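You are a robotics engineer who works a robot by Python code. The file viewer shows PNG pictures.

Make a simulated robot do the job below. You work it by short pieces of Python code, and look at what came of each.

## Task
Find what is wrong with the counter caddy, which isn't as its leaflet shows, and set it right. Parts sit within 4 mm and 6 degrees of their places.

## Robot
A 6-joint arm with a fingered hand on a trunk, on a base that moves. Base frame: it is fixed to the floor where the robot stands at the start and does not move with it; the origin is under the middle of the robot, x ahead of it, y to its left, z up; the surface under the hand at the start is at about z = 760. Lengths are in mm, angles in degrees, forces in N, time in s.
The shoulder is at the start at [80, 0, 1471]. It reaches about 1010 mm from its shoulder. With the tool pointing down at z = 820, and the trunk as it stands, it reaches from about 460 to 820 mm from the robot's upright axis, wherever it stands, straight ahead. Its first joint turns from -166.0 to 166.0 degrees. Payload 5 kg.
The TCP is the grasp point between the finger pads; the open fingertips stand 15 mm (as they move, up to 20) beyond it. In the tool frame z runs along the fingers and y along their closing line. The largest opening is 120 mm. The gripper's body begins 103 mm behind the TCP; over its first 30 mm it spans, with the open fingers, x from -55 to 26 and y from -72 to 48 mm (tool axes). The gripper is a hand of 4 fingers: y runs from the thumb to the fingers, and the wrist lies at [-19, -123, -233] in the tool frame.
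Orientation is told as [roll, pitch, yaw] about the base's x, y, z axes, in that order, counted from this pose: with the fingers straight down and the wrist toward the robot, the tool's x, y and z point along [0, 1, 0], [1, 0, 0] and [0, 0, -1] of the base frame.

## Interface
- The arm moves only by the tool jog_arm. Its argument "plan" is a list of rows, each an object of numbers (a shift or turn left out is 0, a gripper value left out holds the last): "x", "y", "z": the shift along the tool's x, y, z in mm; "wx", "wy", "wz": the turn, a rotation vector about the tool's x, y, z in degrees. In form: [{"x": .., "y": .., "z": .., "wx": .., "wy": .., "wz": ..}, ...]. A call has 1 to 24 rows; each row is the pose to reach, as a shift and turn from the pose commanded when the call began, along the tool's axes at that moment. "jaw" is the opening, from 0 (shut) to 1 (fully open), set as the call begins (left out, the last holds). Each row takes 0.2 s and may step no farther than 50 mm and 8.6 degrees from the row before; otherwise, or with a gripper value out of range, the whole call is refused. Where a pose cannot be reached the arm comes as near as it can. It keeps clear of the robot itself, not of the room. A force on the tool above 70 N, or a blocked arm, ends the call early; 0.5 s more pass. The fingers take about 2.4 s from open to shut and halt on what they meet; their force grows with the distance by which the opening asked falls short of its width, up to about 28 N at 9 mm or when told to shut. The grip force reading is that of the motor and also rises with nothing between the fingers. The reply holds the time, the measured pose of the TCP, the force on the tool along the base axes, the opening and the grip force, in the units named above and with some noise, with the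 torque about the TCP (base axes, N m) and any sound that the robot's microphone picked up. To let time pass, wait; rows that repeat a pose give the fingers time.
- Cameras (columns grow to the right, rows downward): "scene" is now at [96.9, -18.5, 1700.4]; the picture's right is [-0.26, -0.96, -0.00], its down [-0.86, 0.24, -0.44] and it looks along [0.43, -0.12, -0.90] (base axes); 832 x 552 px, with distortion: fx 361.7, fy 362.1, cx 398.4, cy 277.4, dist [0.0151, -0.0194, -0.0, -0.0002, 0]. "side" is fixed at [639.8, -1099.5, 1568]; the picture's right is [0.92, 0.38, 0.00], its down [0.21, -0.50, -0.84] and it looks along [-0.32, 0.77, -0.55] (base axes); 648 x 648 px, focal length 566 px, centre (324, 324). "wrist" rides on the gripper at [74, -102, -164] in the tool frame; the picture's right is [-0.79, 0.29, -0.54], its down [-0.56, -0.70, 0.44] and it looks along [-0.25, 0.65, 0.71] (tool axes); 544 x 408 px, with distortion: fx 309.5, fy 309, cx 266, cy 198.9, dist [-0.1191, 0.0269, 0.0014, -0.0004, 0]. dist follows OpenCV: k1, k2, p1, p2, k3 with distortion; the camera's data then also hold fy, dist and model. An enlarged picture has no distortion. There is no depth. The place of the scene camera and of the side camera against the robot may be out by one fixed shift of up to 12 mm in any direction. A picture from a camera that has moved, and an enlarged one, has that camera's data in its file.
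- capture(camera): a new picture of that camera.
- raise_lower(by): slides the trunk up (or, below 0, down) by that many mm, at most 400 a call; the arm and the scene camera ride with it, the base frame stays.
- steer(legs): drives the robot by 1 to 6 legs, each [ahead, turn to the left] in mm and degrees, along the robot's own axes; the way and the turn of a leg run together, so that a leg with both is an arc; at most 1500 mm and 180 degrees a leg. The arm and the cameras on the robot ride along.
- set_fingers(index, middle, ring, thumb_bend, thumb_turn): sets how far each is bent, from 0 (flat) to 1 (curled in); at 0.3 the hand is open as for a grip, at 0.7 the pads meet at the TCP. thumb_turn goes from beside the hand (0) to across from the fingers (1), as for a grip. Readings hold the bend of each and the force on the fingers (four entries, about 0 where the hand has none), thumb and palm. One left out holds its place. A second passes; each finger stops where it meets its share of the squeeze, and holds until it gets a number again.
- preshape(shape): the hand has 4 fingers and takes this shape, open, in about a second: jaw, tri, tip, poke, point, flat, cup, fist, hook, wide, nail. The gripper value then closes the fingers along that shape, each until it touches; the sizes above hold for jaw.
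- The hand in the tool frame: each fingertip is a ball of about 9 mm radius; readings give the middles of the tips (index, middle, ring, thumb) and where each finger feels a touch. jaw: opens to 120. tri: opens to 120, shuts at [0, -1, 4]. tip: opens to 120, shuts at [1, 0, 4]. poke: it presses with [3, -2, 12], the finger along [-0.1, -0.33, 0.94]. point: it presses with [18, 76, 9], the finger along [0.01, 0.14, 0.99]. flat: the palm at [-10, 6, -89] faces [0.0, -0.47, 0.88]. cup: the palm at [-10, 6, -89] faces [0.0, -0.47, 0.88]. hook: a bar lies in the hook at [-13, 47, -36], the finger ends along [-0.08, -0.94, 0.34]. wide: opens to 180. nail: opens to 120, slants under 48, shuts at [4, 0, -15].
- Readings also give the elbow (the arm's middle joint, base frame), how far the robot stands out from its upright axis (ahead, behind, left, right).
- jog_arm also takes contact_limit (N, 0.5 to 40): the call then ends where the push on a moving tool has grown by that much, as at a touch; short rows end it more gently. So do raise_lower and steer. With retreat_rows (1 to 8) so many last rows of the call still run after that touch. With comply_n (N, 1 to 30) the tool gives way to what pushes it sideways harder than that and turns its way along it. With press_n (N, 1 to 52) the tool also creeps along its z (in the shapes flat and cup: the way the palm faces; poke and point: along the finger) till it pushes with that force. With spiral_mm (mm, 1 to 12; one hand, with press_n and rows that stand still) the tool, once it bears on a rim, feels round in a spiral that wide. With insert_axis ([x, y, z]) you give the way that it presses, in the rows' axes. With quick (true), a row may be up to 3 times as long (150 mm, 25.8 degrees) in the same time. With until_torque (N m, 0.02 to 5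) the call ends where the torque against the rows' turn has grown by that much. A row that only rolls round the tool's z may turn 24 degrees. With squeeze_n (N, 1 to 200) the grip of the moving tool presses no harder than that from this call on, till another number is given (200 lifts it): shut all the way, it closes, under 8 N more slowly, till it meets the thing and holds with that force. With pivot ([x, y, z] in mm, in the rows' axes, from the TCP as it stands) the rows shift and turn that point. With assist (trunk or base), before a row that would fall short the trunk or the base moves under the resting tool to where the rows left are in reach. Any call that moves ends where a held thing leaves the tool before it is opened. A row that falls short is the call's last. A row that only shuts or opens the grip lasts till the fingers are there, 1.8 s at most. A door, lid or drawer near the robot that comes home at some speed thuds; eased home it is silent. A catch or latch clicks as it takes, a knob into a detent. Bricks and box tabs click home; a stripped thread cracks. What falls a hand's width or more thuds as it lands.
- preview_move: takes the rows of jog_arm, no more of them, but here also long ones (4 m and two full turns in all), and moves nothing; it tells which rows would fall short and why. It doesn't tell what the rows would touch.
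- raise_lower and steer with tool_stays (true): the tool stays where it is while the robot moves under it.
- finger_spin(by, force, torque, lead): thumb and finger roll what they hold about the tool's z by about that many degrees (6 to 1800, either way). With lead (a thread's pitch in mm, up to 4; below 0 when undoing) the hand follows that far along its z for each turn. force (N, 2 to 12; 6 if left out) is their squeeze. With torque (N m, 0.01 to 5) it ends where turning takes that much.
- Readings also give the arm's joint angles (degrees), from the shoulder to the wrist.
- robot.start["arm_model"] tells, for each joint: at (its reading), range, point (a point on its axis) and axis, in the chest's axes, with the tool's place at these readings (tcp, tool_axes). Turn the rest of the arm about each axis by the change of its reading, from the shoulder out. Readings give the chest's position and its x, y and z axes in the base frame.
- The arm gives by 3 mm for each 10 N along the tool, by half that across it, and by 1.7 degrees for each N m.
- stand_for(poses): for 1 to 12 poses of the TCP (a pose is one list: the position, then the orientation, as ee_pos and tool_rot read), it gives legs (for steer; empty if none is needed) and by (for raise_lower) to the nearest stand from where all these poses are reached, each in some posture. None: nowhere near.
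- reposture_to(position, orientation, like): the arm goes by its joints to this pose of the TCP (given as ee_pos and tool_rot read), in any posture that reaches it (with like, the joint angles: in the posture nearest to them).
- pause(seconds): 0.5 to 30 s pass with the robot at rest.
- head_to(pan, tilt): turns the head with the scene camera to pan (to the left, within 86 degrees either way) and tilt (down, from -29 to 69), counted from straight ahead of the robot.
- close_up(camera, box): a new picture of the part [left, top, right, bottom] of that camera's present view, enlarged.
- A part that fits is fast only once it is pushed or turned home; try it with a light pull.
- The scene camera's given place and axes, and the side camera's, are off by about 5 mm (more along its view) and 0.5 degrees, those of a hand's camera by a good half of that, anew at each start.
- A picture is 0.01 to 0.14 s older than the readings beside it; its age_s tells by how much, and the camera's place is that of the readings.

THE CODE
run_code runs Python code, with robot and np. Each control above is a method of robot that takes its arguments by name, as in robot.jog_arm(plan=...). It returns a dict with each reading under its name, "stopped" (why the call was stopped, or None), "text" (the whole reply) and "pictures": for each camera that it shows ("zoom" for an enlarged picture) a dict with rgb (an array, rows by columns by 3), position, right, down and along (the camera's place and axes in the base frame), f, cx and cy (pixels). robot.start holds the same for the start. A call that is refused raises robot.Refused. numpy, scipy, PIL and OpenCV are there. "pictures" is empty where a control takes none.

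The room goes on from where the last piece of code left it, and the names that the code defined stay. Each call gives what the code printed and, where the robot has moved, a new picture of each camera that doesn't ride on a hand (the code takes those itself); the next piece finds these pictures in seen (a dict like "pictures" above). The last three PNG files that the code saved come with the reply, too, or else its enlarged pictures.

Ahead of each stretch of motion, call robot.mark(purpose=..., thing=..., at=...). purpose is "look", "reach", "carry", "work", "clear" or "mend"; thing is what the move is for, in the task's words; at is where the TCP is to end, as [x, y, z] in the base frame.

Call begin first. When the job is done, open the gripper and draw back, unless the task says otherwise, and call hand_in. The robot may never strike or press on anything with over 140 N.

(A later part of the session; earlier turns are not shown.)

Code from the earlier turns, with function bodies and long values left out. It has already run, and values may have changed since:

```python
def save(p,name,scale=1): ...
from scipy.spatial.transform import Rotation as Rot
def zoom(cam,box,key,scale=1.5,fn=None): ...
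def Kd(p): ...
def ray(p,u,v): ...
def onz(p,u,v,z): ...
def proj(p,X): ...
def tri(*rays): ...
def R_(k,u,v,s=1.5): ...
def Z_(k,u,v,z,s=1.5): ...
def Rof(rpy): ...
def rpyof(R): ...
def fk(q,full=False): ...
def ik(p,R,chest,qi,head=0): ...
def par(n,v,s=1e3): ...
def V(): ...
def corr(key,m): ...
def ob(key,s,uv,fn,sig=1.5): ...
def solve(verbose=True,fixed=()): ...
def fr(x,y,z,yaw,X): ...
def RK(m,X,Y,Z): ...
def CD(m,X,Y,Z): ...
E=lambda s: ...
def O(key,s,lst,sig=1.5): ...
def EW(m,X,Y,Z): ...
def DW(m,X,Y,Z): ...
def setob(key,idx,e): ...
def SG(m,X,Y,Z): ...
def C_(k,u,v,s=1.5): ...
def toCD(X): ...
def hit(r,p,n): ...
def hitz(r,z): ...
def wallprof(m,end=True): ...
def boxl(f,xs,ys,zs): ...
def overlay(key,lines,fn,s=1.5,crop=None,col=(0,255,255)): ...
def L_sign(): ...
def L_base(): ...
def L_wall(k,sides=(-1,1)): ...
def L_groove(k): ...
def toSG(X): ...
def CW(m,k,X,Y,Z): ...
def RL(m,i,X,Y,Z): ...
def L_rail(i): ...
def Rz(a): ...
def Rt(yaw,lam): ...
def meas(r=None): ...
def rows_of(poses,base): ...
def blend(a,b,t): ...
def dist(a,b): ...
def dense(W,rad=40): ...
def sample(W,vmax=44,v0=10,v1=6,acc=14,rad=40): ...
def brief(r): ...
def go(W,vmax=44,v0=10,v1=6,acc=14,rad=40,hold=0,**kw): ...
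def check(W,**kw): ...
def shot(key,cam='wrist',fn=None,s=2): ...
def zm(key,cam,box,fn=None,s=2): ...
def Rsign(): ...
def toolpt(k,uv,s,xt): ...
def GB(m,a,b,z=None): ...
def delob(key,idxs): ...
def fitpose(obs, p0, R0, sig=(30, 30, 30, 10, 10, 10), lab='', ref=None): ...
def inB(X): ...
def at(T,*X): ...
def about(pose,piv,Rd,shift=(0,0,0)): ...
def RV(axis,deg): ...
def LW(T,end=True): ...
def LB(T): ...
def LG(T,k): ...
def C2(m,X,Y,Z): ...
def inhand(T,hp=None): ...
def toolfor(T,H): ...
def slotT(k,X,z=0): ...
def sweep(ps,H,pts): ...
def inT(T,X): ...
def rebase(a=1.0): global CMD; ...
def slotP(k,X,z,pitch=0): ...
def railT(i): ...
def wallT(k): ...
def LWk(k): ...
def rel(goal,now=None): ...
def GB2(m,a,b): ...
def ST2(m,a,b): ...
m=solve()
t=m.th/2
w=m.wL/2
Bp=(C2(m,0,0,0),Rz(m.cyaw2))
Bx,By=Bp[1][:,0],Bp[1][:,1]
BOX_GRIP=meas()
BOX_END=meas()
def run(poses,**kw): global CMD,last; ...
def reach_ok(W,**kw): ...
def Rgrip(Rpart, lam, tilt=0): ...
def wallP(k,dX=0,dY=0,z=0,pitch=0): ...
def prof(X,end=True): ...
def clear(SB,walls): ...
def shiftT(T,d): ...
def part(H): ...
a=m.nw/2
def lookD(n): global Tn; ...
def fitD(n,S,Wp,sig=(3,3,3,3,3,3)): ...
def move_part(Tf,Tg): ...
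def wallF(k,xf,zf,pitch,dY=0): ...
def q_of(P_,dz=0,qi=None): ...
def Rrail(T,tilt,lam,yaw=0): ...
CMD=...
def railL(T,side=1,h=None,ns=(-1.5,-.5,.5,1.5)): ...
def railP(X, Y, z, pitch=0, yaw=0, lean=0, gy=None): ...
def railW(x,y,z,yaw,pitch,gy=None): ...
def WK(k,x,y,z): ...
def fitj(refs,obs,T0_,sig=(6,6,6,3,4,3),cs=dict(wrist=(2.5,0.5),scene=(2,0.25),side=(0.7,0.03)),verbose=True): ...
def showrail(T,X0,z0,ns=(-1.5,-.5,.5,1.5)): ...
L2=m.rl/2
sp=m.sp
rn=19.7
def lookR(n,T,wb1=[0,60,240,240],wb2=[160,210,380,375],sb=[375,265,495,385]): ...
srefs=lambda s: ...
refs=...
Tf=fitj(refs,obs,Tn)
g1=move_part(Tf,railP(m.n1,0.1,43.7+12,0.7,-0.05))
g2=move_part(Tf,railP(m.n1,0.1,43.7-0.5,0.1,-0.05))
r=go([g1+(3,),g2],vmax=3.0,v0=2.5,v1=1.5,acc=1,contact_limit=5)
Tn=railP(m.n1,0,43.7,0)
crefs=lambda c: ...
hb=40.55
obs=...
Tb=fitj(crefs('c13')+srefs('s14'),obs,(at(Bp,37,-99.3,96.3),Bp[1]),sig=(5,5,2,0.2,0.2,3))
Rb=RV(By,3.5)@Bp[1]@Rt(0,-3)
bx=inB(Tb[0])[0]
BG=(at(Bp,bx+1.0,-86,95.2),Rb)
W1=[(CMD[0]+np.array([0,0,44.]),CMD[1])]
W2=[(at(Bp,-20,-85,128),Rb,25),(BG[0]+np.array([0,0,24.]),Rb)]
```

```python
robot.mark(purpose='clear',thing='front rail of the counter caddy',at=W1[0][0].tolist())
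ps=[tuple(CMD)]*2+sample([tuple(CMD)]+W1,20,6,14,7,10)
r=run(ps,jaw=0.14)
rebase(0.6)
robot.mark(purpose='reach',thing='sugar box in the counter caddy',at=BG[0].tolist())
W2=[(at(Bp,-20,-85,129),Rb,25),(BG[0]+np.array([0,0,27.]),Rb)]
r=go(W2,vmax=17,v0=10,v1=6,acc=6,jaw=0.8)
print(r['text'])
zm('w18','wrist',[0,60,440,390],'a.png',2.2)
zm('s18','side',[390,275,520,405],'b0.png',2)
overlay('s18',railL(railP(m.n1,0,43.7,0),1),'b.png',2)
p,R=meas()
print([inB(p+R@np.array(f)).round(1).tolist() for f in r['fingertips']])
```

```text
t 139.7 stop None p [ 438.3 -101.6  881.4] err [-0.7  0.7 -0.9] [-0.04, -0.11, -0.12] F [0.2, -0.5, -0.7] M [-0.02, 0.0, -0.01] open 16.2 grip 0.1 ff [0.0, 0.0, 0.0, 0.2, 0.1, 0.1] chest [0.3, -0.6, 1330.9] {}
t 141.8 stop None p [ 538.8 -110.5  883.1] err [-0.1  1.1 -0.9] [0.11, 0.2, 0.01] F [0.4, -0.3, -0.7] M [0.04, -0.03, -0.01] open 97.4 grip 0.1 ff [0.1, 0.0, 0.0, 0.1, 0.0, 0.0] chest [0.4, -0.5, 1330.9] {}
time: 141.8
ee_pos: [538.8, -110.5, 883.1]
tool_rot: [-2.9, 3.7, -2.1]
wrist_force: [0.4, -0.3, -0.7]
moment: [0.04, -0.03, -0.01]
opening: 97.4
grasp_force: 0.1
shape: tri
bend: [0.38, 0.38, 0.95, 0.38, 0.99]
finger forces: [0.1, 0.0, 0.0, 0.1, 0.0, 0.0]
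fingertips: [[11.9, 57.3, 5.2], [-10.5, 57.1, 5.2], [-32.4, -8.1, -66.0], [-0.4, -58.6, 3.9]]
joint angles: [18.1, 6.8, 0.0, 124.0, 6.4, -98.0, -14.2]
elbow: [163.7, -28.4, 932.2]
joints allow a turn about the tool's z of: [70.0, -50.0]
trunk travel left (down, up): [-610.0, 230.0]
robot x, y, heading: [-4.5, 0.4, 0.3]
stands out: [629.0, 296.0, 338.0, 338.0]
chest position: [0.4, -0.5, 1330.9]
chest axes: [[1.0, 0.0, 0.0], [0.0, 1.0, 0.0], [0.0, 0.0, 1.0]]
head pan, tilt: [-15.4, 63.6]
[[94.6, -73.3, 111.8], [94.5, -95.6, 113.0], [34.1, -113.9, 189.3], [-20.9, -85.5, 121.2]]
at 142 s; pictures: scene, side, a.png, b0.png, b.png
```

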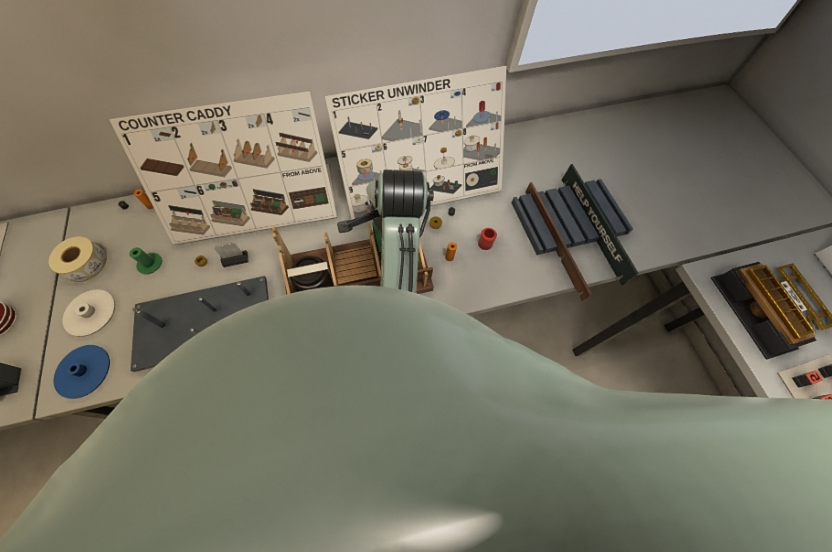

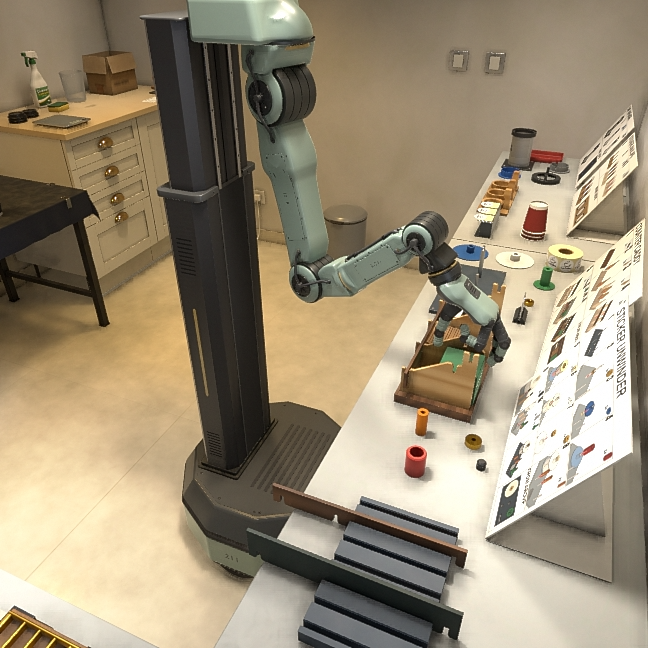

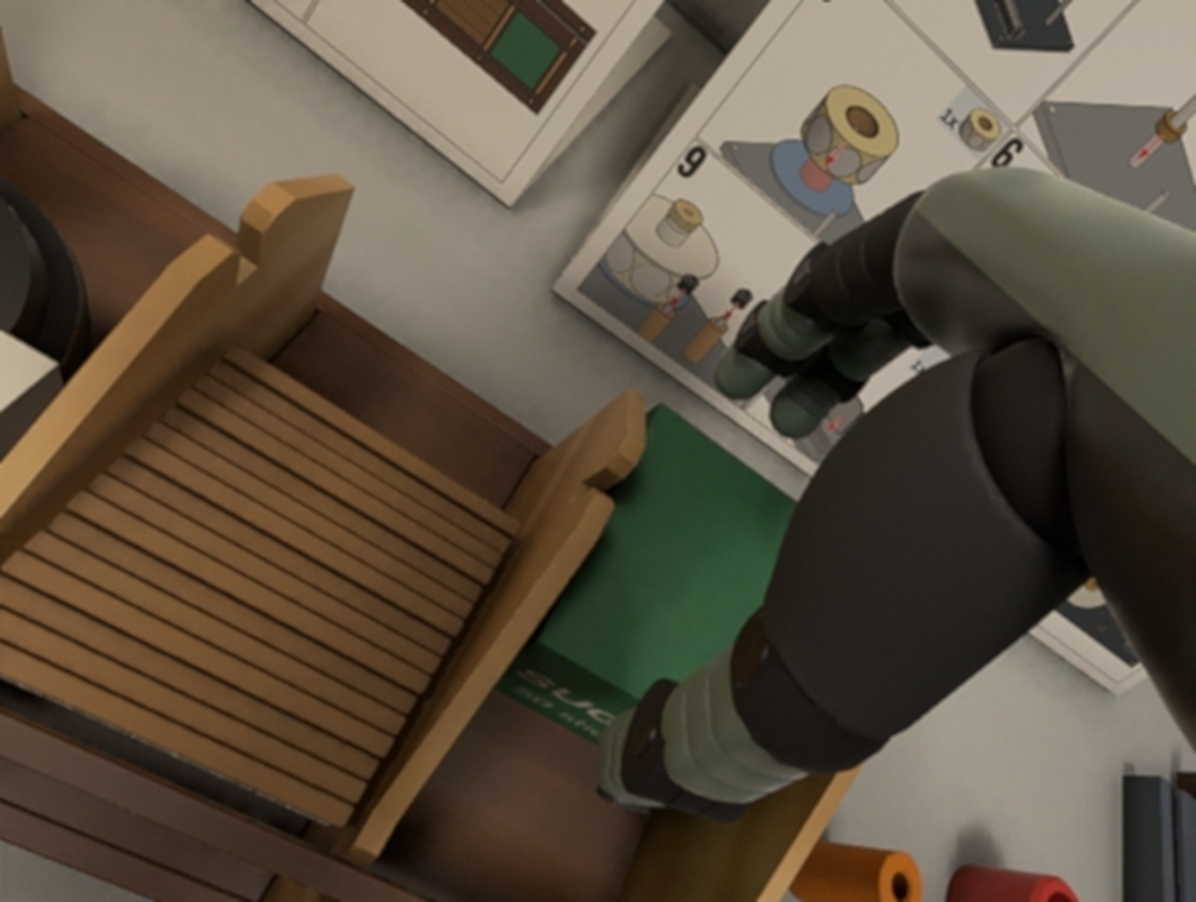

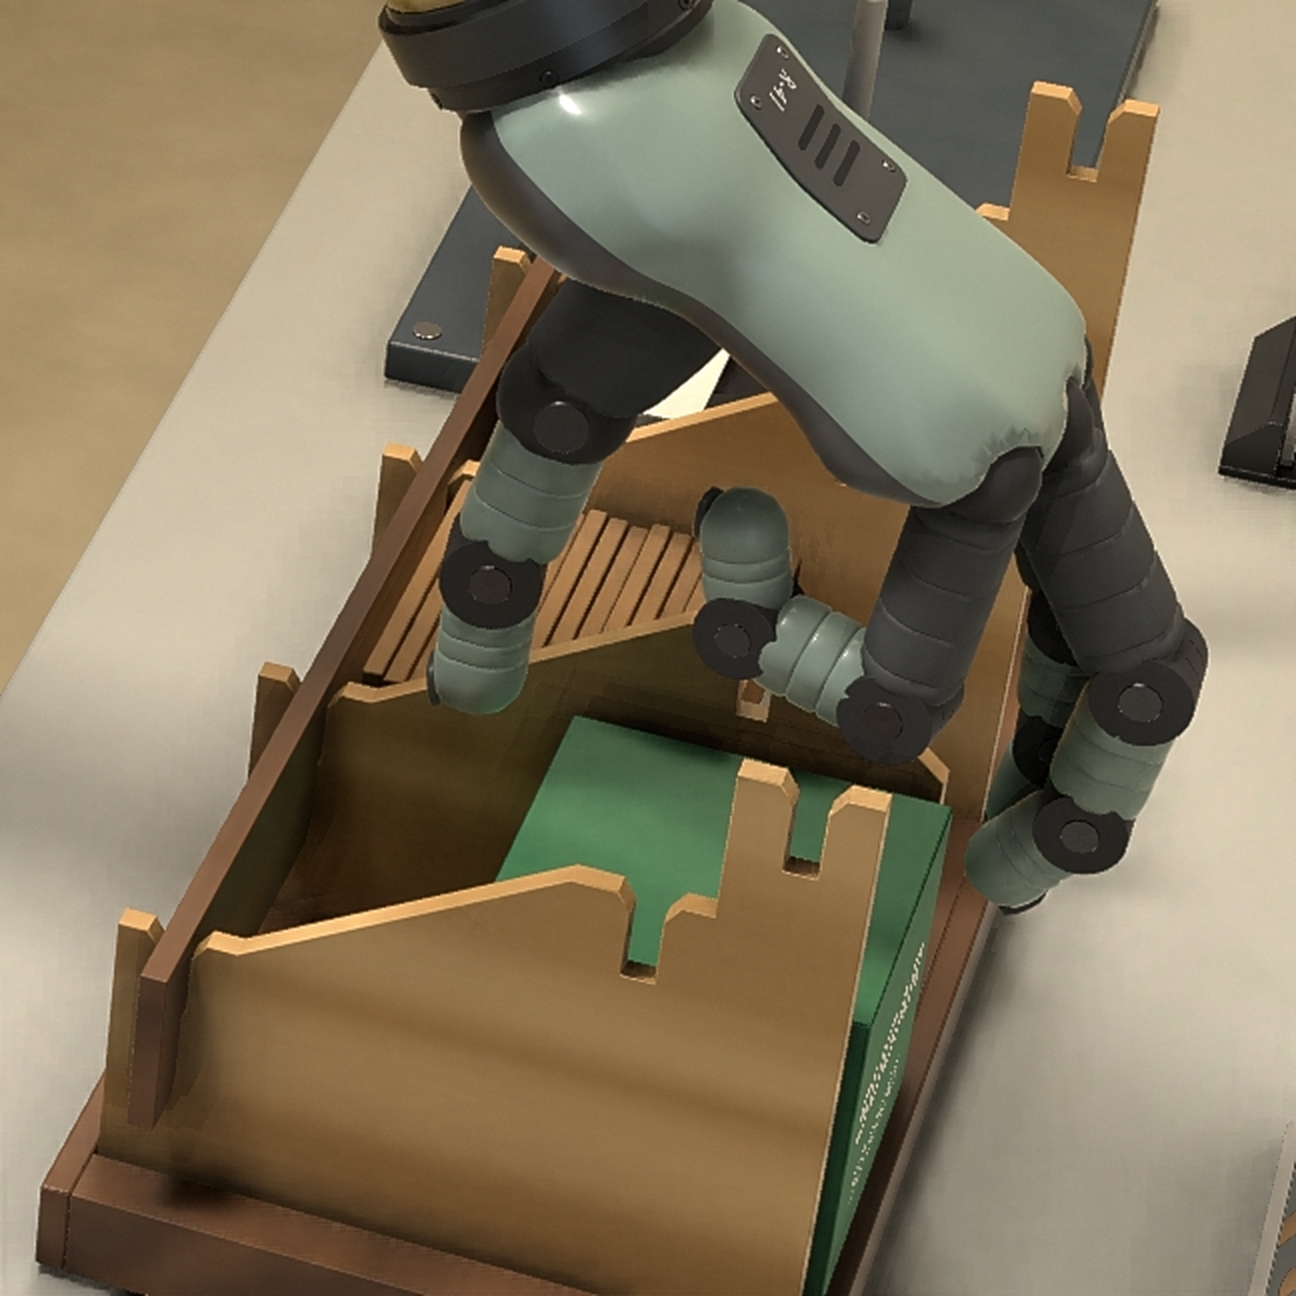

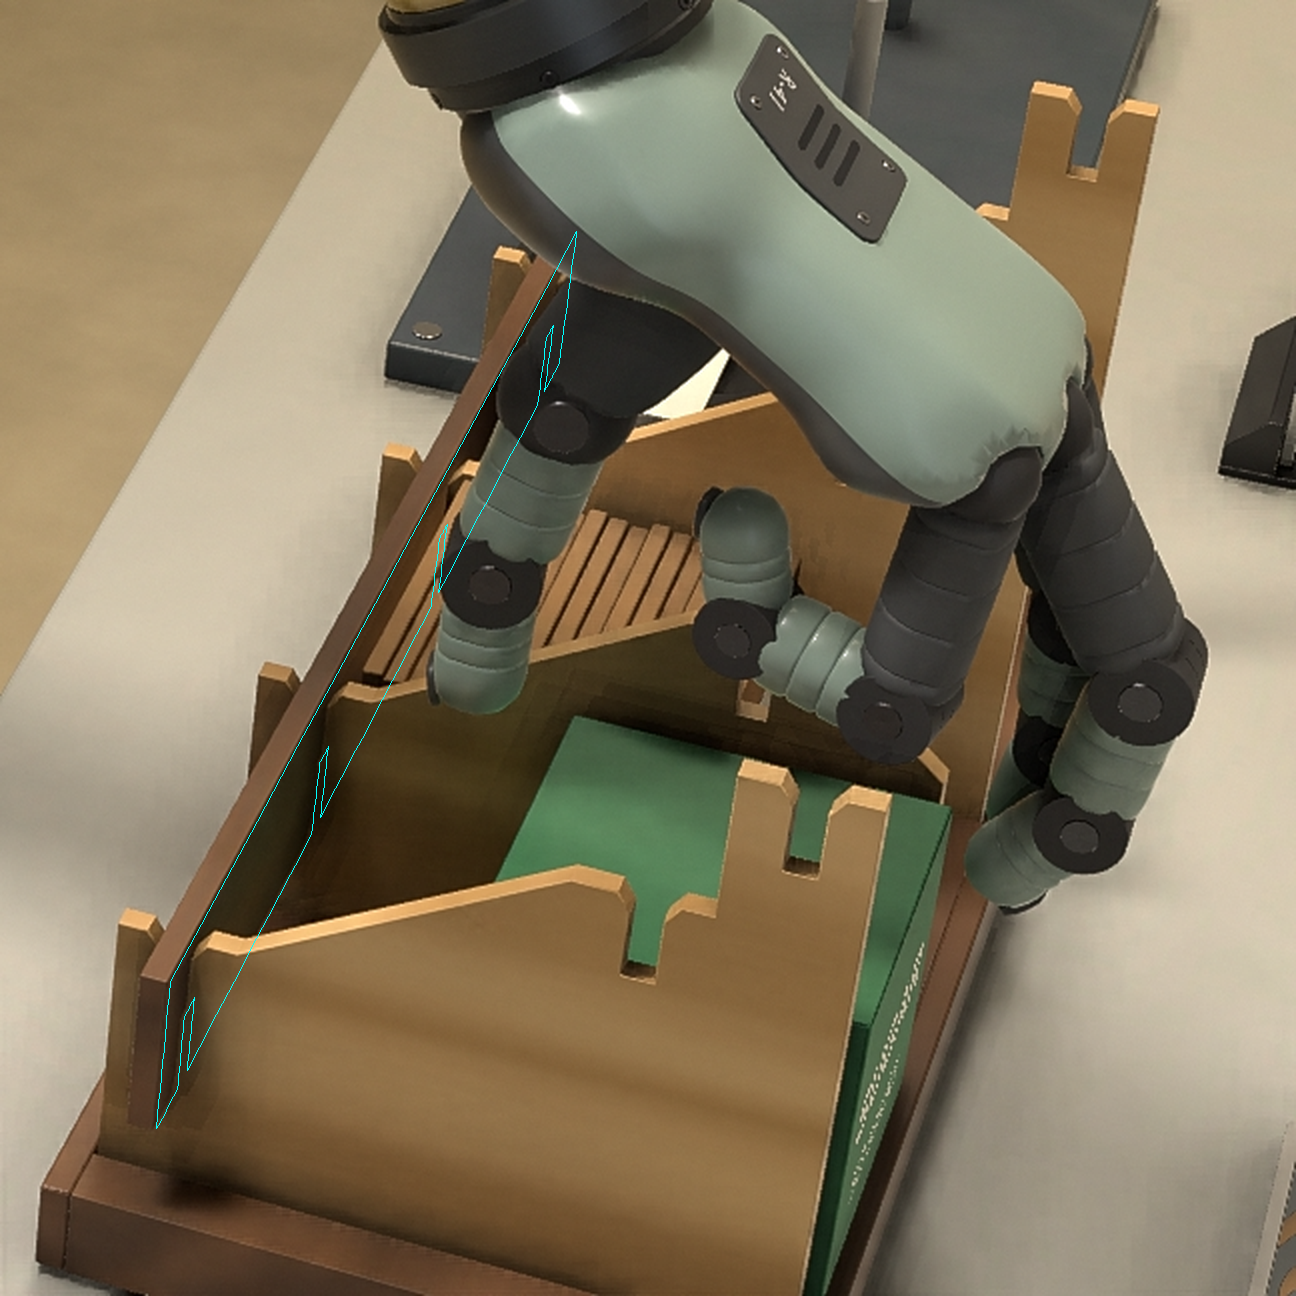

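```python
goal=rel((at(Bp,bx+0.8,-85.5,94.8),Rb))
r=go([goal],vmax=12,v0=8,v1=4,acc=5,contact_limit=3)
if not r['stopped']:
    r=run([tuple(CMD)]*2,jaw=0,squeeze_n=8)
print(r['text'])
p,R=meas()
print(inB(p),[inB(p+R@np.array(f)).round(1).tolist() for f in r['fingertips']])
zm('s19','side',[390,275,520,405],'b.png',2)
```

```text
t 143.2 stop None p [ 537.6 -111.2  857.8] err [-1.2  1.   0.3] [0.1, -0.1, -0.07] F [-0.5, 0.6, 0.1] M [0.0, 0.02, 0.03] open 97.5 grip 0.0 ff [0.0, 0.1, 0.1, 0.0, 0.1, 0.0] chest [0.2, -0.4, 1330.9] {}
t 144.7 stop None p [ 537.8 -111.2  857.8] err [-1.   1.   0.3] [0.1, -0.1, -0.07] F [0.3, 0.1, 0.3] M [-0.03, 0.01, 0.04] open 82.5 grip 7.7 ff [0.0, 0.5, 0.0, 0.0, 1.0, 0.1] chest [0.4, -0.6, 1330.9] {}
time: 144.7
ee_pos: [537.8, -111.2, 857.8]
tool_rot: [-3.0, 3.2, -2.2]
wrist_force: [0.3, 0.1, 0.3]
mean force: [0.27, 0.16, -0.13]
moment: [-0.03, 0.01, 0.04]
opening: 82.5
grasp_force: 7.7
shape: tri
bend: [0.42, 0.43, 0.95, 0.43, 0.99]
finger forces: [0.0, 0.5, 0.0, 0.0, 1.0, 0.1]
fingertips: [[12.6, 49.8, 5.2], [-10.9, 49.5, 5.0], [-32.9, -8.0, -66.6], [0.2, -49.8, 4.6]]
touch: [-, [-11.3, 40.6, 5.7], -, [-0.2, -40.7, 2.1]]
joint angles: [18.3, 4.4, 0.0, 121.8, 6.5, -92.8, -14.9]
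elbow: [144.8, -20.1, 931.0]
joints allow a turn about the tool's z of: [80.0, -60.0]
trunk travel left (down, up): [-610.0, 230.0]
robot x, y, heading: [-4.5, 0.4, 0.3]
stands out: [625.0, 296.0, 338.0, 338.0]
chest position: [0.4, -0.6, 1330.9]
chest axes: [[1.0, 0.0, -0.0001], [0.0, 1.0, 0.0], [0.0001, 0.0, 1.0]]
head pan, tilt: [-15.4, 63.6]
[ 36.9 -85.6  96. ] [[86.3, -73.4, 87.4], [86.0, -96.9, 88.8], [32.6, -115.0, 164.6], [-13.1, -85.6, 94.2]]
at 145 s; pictures: scene, side, b.png
```

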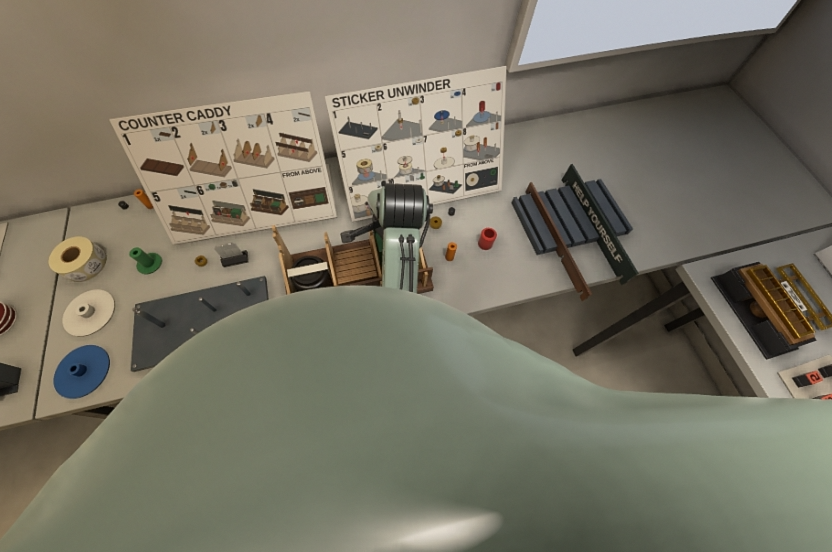

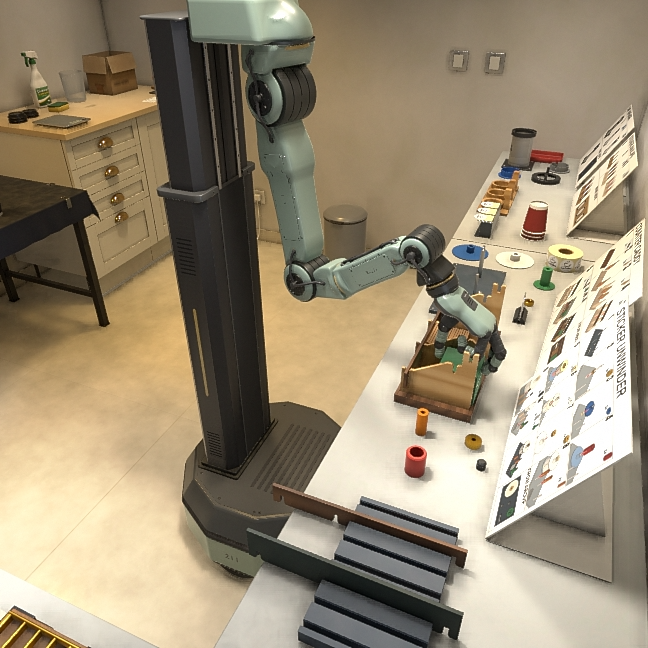

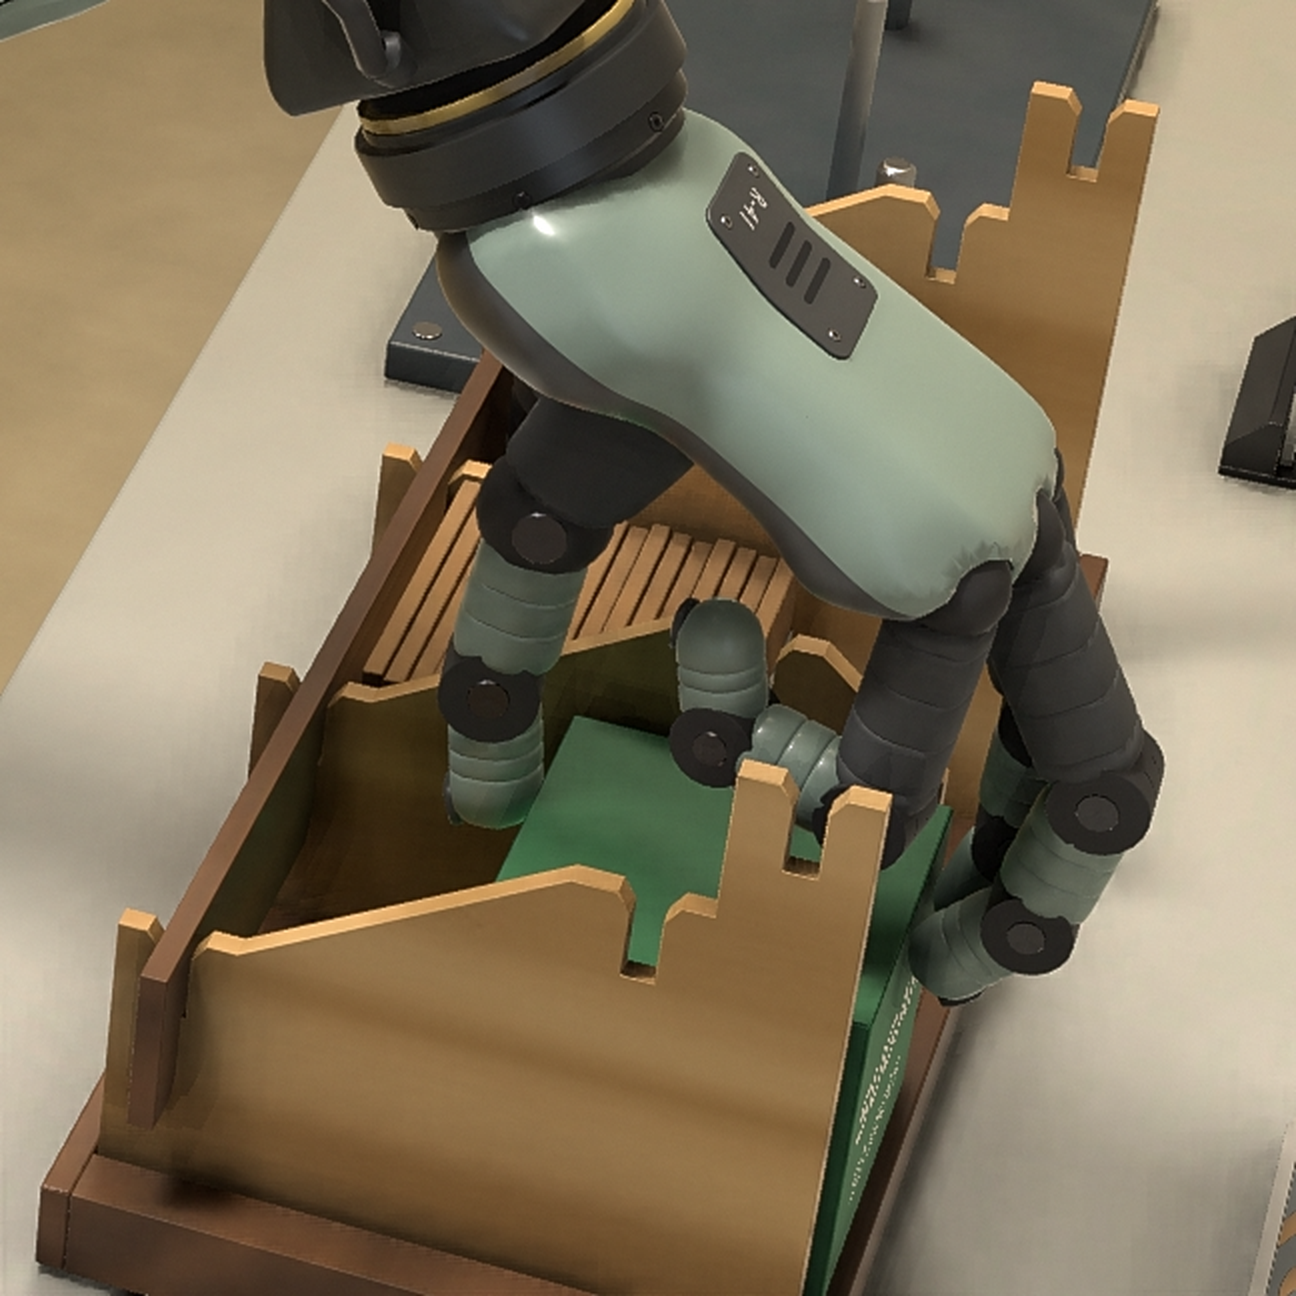

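```python
endp=(CMD[0]-51.0*Bx+np.array([0,0,0.6]),CMD[1])
robot.mark(purpose='carry',thing='sugar box in the counter caddy',at=endp[0].tolist())
p0,R0=CMD
ps=[tuple(CMD)]+sample([tuple(CMD),(p0-5*Bx+np.array([0,0,1.2]),R0,2),(p0-46*Bx+np.array([0,0,1.4]),R0,2),endp],8,3,3,3,2)
r=run(ps,contact_limit=7)
print(r['text'])
p,R=meas()
print(inB(p),[inB(p+R@np.array(f)).round(1).tolist() for f in r['fingertips']])
zm('s20','side',[390,275,520,405],'b.png',2)
zm('w20','wrist',[0,60,440,390],'a.png',2.2)
overlay('s20',boxl(lambda *a:at(Bp,*a),(-14.2-hb,-14.2+hb),(-99.3-hb,-99.3+hb),(21.8,96.6)),'c.png',2)
```

```text
t 147.6 stop None p [ 488.3 -110.4  857.5] err [ 0.5 -0.1 -0.6] [-0.0, -0.1, 0.04] F [0.1, 0.3, 0.0] M [0.0, 0.02, 0.0] open 78.1 grip 8.2 ff [3.0, 4.3, 0.0, 0.0, 6.7, 0.0] chest [0.5, -0.5, 1330.9] {}
time: 147.6
ee_pos: [488.3, -110.4, 857.5]
tool_rot: [-3.1, 3.2, -2.1]
wrist_force: [0.1, 0.3, 0.0]
moment: [0.0, 0.02, 0.0]
opening: 78.1
grasp_force: 8.2
shape: tri
bend: [0.44, 0.44, 1.0, 0.44, 0.99]
finger forces: [3.0, 4.3, 0.0, 0.0, 6.7, 0.0]
fingertips: [[11.4, 47.7, 5.2], [-11.0, 48.3, 4.9], [-34.8, -5.1, -77.8], [-0.3, -47.6, 4.3]]
touch: [[12.5, 40.9, 5.2], [-10.5, 41.4, 5.5], -, [0.1, -41.4, 2.6]]
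joint angles: [20.8, -2.1, 0.0, 129.2, 7.9, -94.0, -16.8]
elbow: [100.3, -8.6, 924.2]
joints allow a turn about the tool's z of: [80.0, -50.0]
trunk travel left (down, up): [-610.0, 230.0]
robot x, y, heading: [-4.5, 0.4, 0.3]
stands out: [574.0, 296.0, 338.0, 338.0]
chest position: [0.5, -0.5, 1330.9]
chest axes: [[1.0, 0.0, -0.0001], [0.0, 1.0, 0.0], [0.0001, 0.0, 1.0]]
head pan, tilt: [-15.4, 63.6]
[-12.6 -86.7  95.7] [[34.7, -75.6, 87.3], [35.4, -97.9, 88.7], [-13.3, -117.2, 175.4], [-60.4, -87.2, 94.1]]
at 148 s; pictures: scene, side, b.png, a.png, c.png
```

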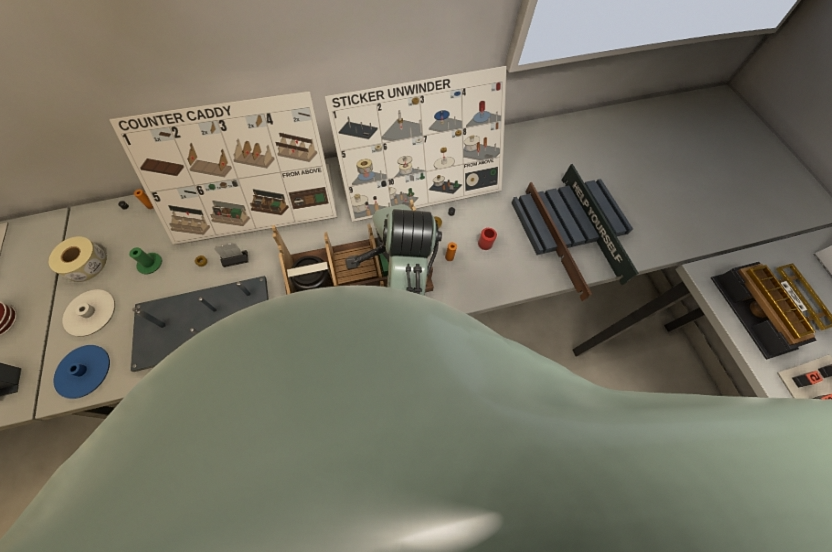

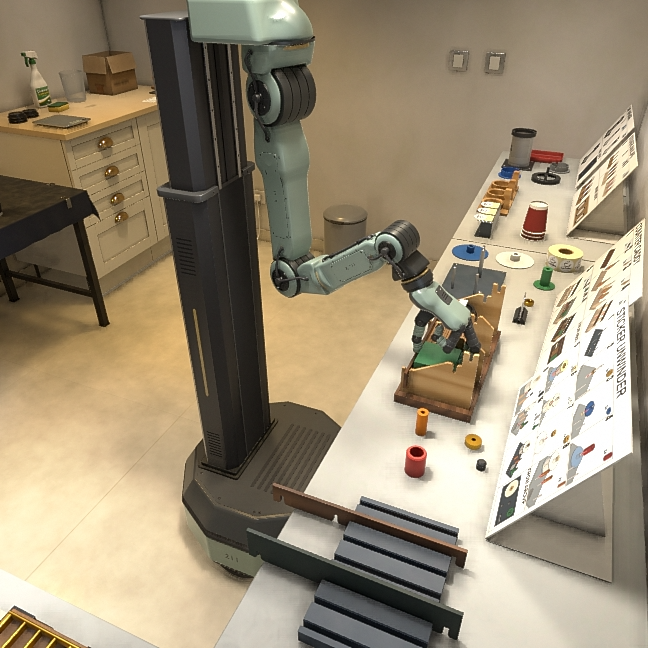

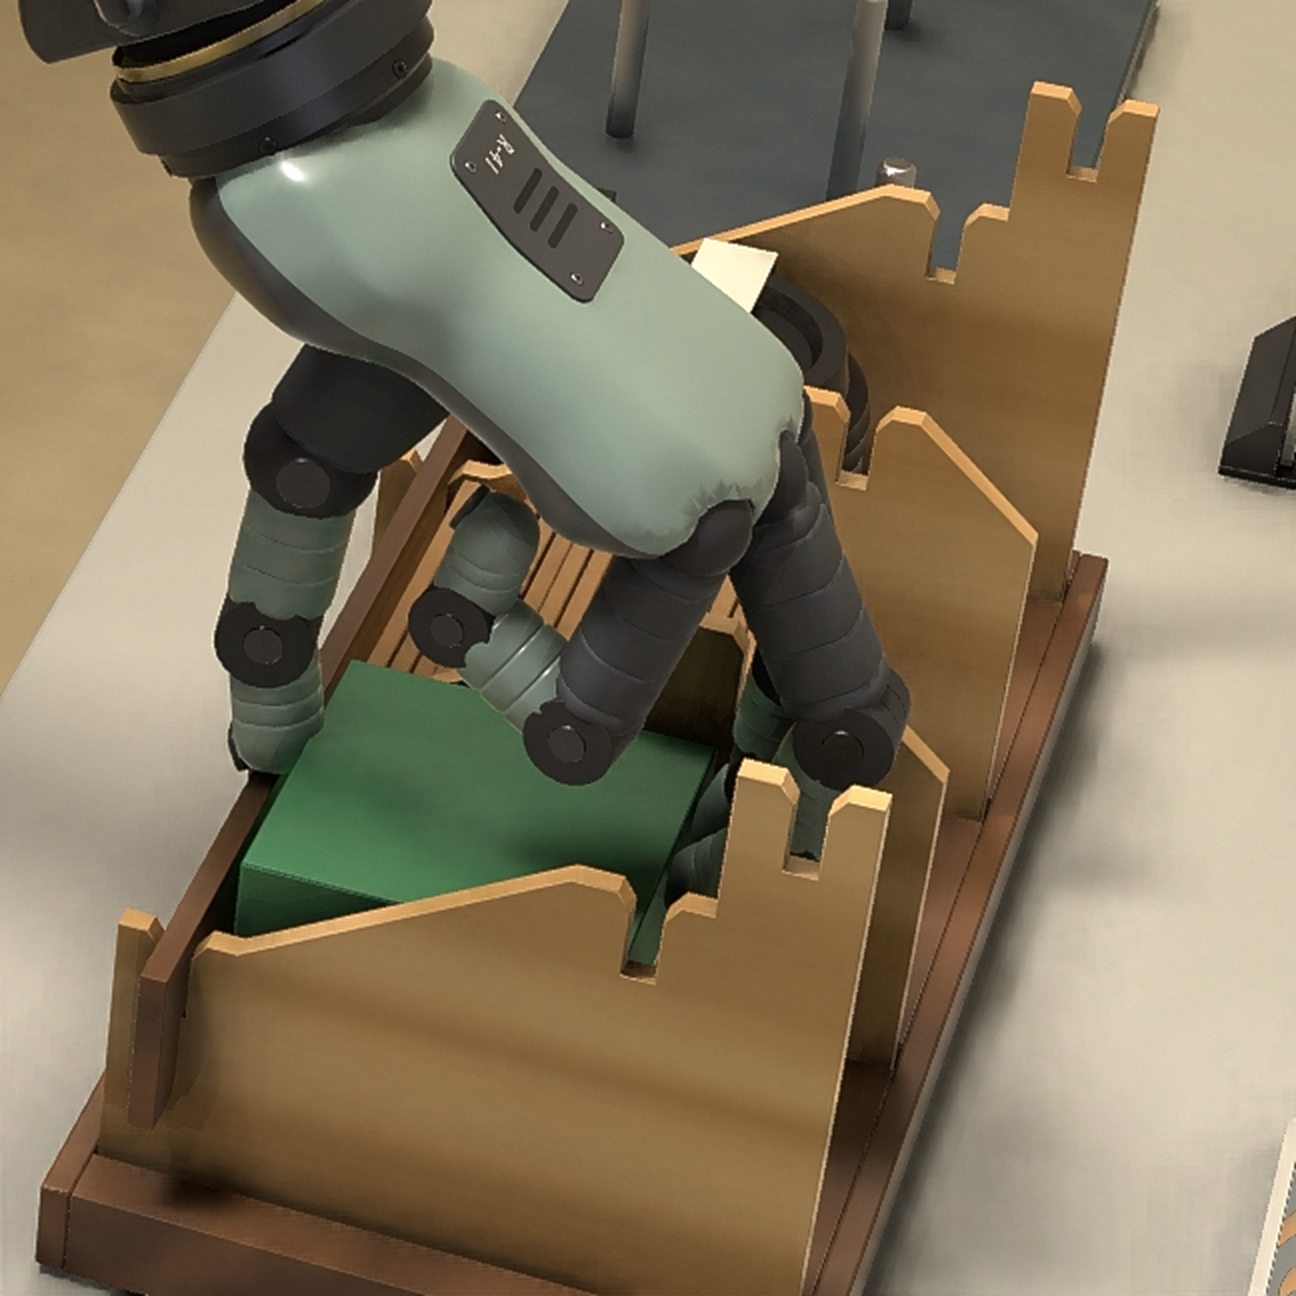

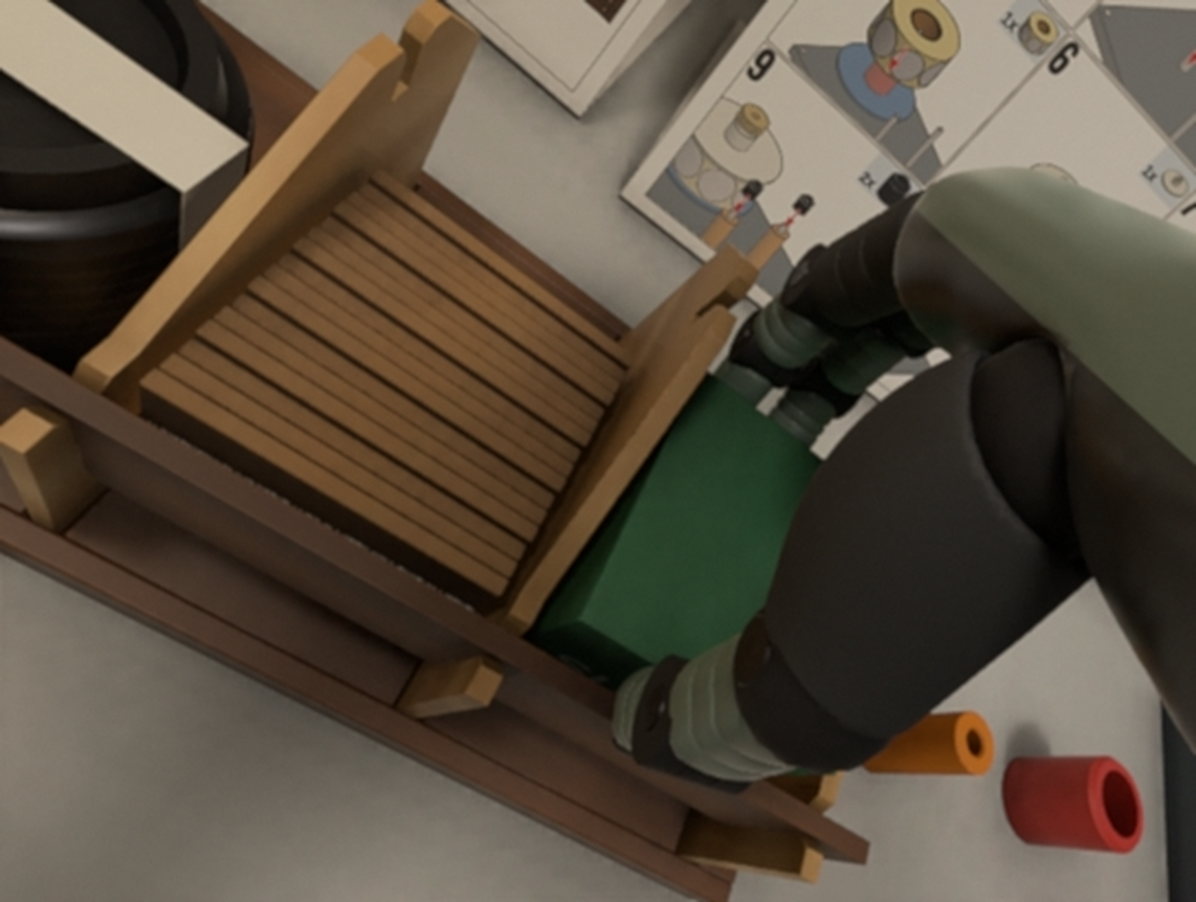

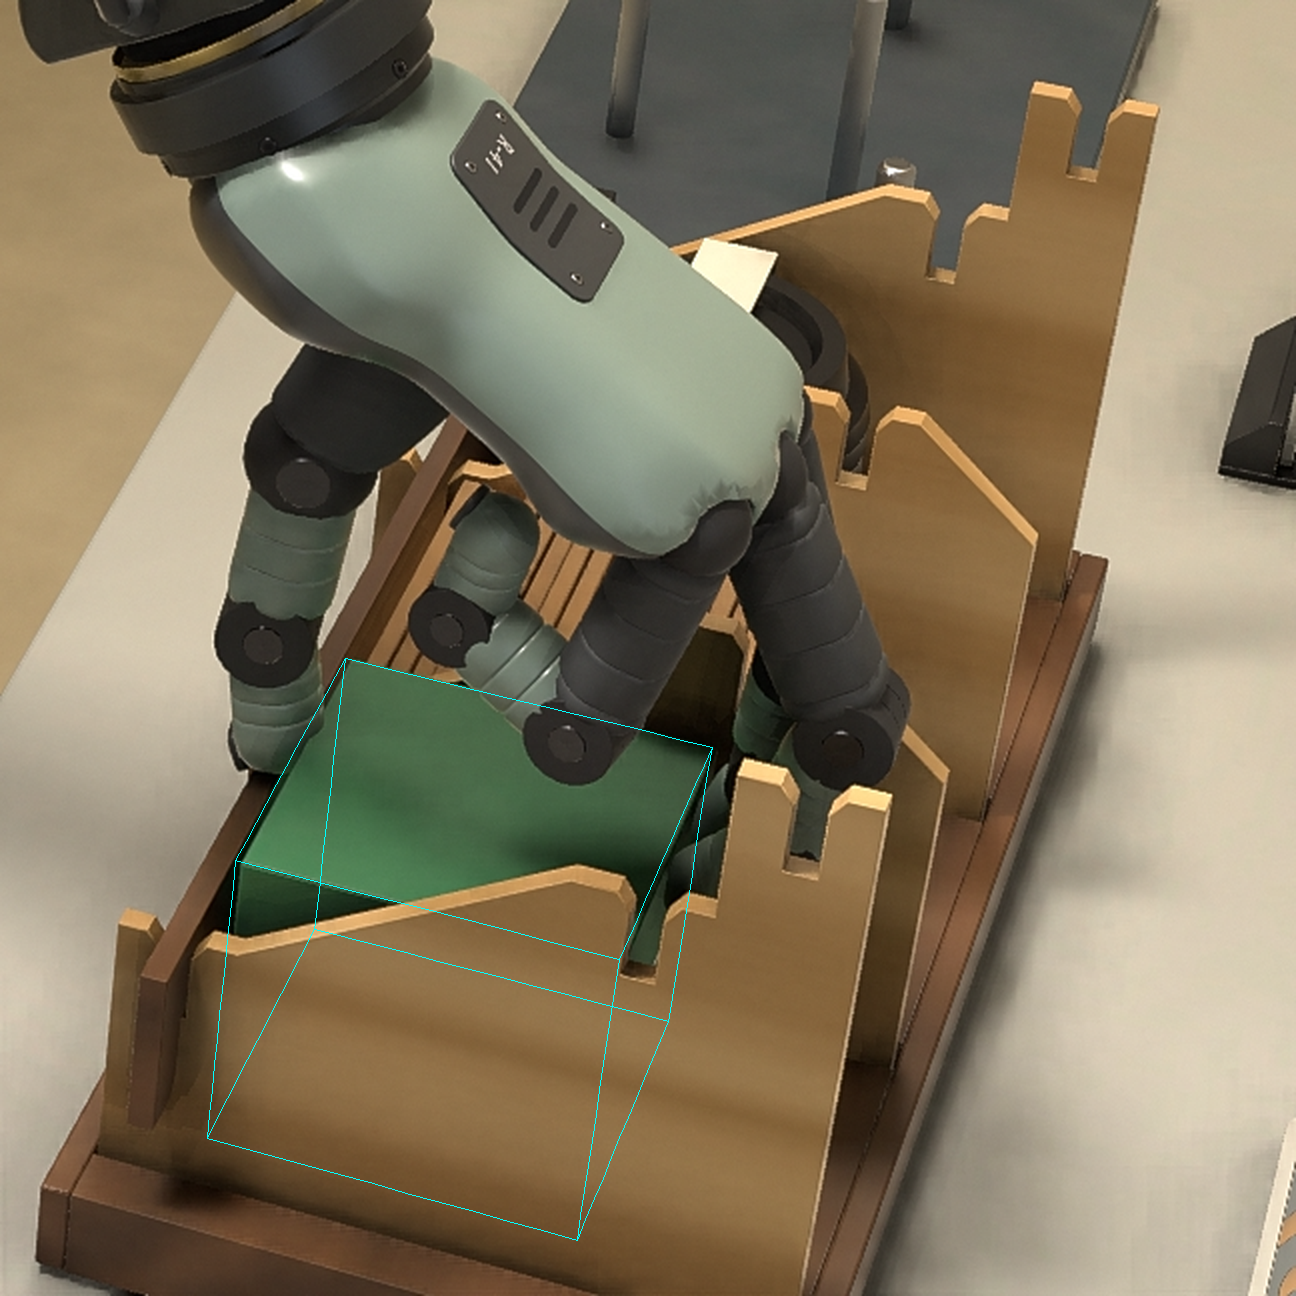

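```python
zm('s21','side',[235,440,495,630],'a.png',2)
for dz in (-140,-60,-40,0):
    out=[]
    for P_ in [(np.array([400,-520,935.]),Rt(-50,3)),(np.array([470,-445,935.]),Rrail(Bp,-4,3)),(at(Bp,22,-140,172),Rrail(Bp,-4,3)),(at(Bp,33,-81,117),Rrail(Bp,-4,0)),
               (np.array([470,-520,985.]),Rt(-40,0)),(np.array([520,-350,990.]),Rrail(Bp,-4,0)),(at(Bp,61,0,225),Rrail(Bp,-4,0))]:
        q,e,el=q_of(P_,dz,[40,10,0,110,10,-90,0]); out.append((int(q[3]),int(q[5]),round(float(e),1)))
    print(dz,out)
```

```text
-140 [(104, -93, 0.0), (95, -100, 0.0), (128, -100, 0.0), (126, -88, 0.0), (98, -96, 0.0), (111, -106, 0.0), (134, -106, 0.0)]
-60 [(97, -82, 0.0), (88, -91, 0.0), (121, -87, 0.0), (117, -74, 0.0), (93, -86, 0.0), (106, -95, 0.0), (127, -91, 0.0)]
-40 [(95, -79, 0.0), (86, -89, 0.0), (118, -83, 0.0), (114, -71, 0.0), (91, -83, 0.0), (104, -93, 0.0), (126, -88, 0.0)]
0 [(90, -73, 0.0), (81, -84, 0.0), (113, -77, 0.0), (109, -64, 0.0), (87, -77, 0.0), (100, -87, 0.0), (121, -80, 0.0)]
at 148 s; pictures: a.png
```

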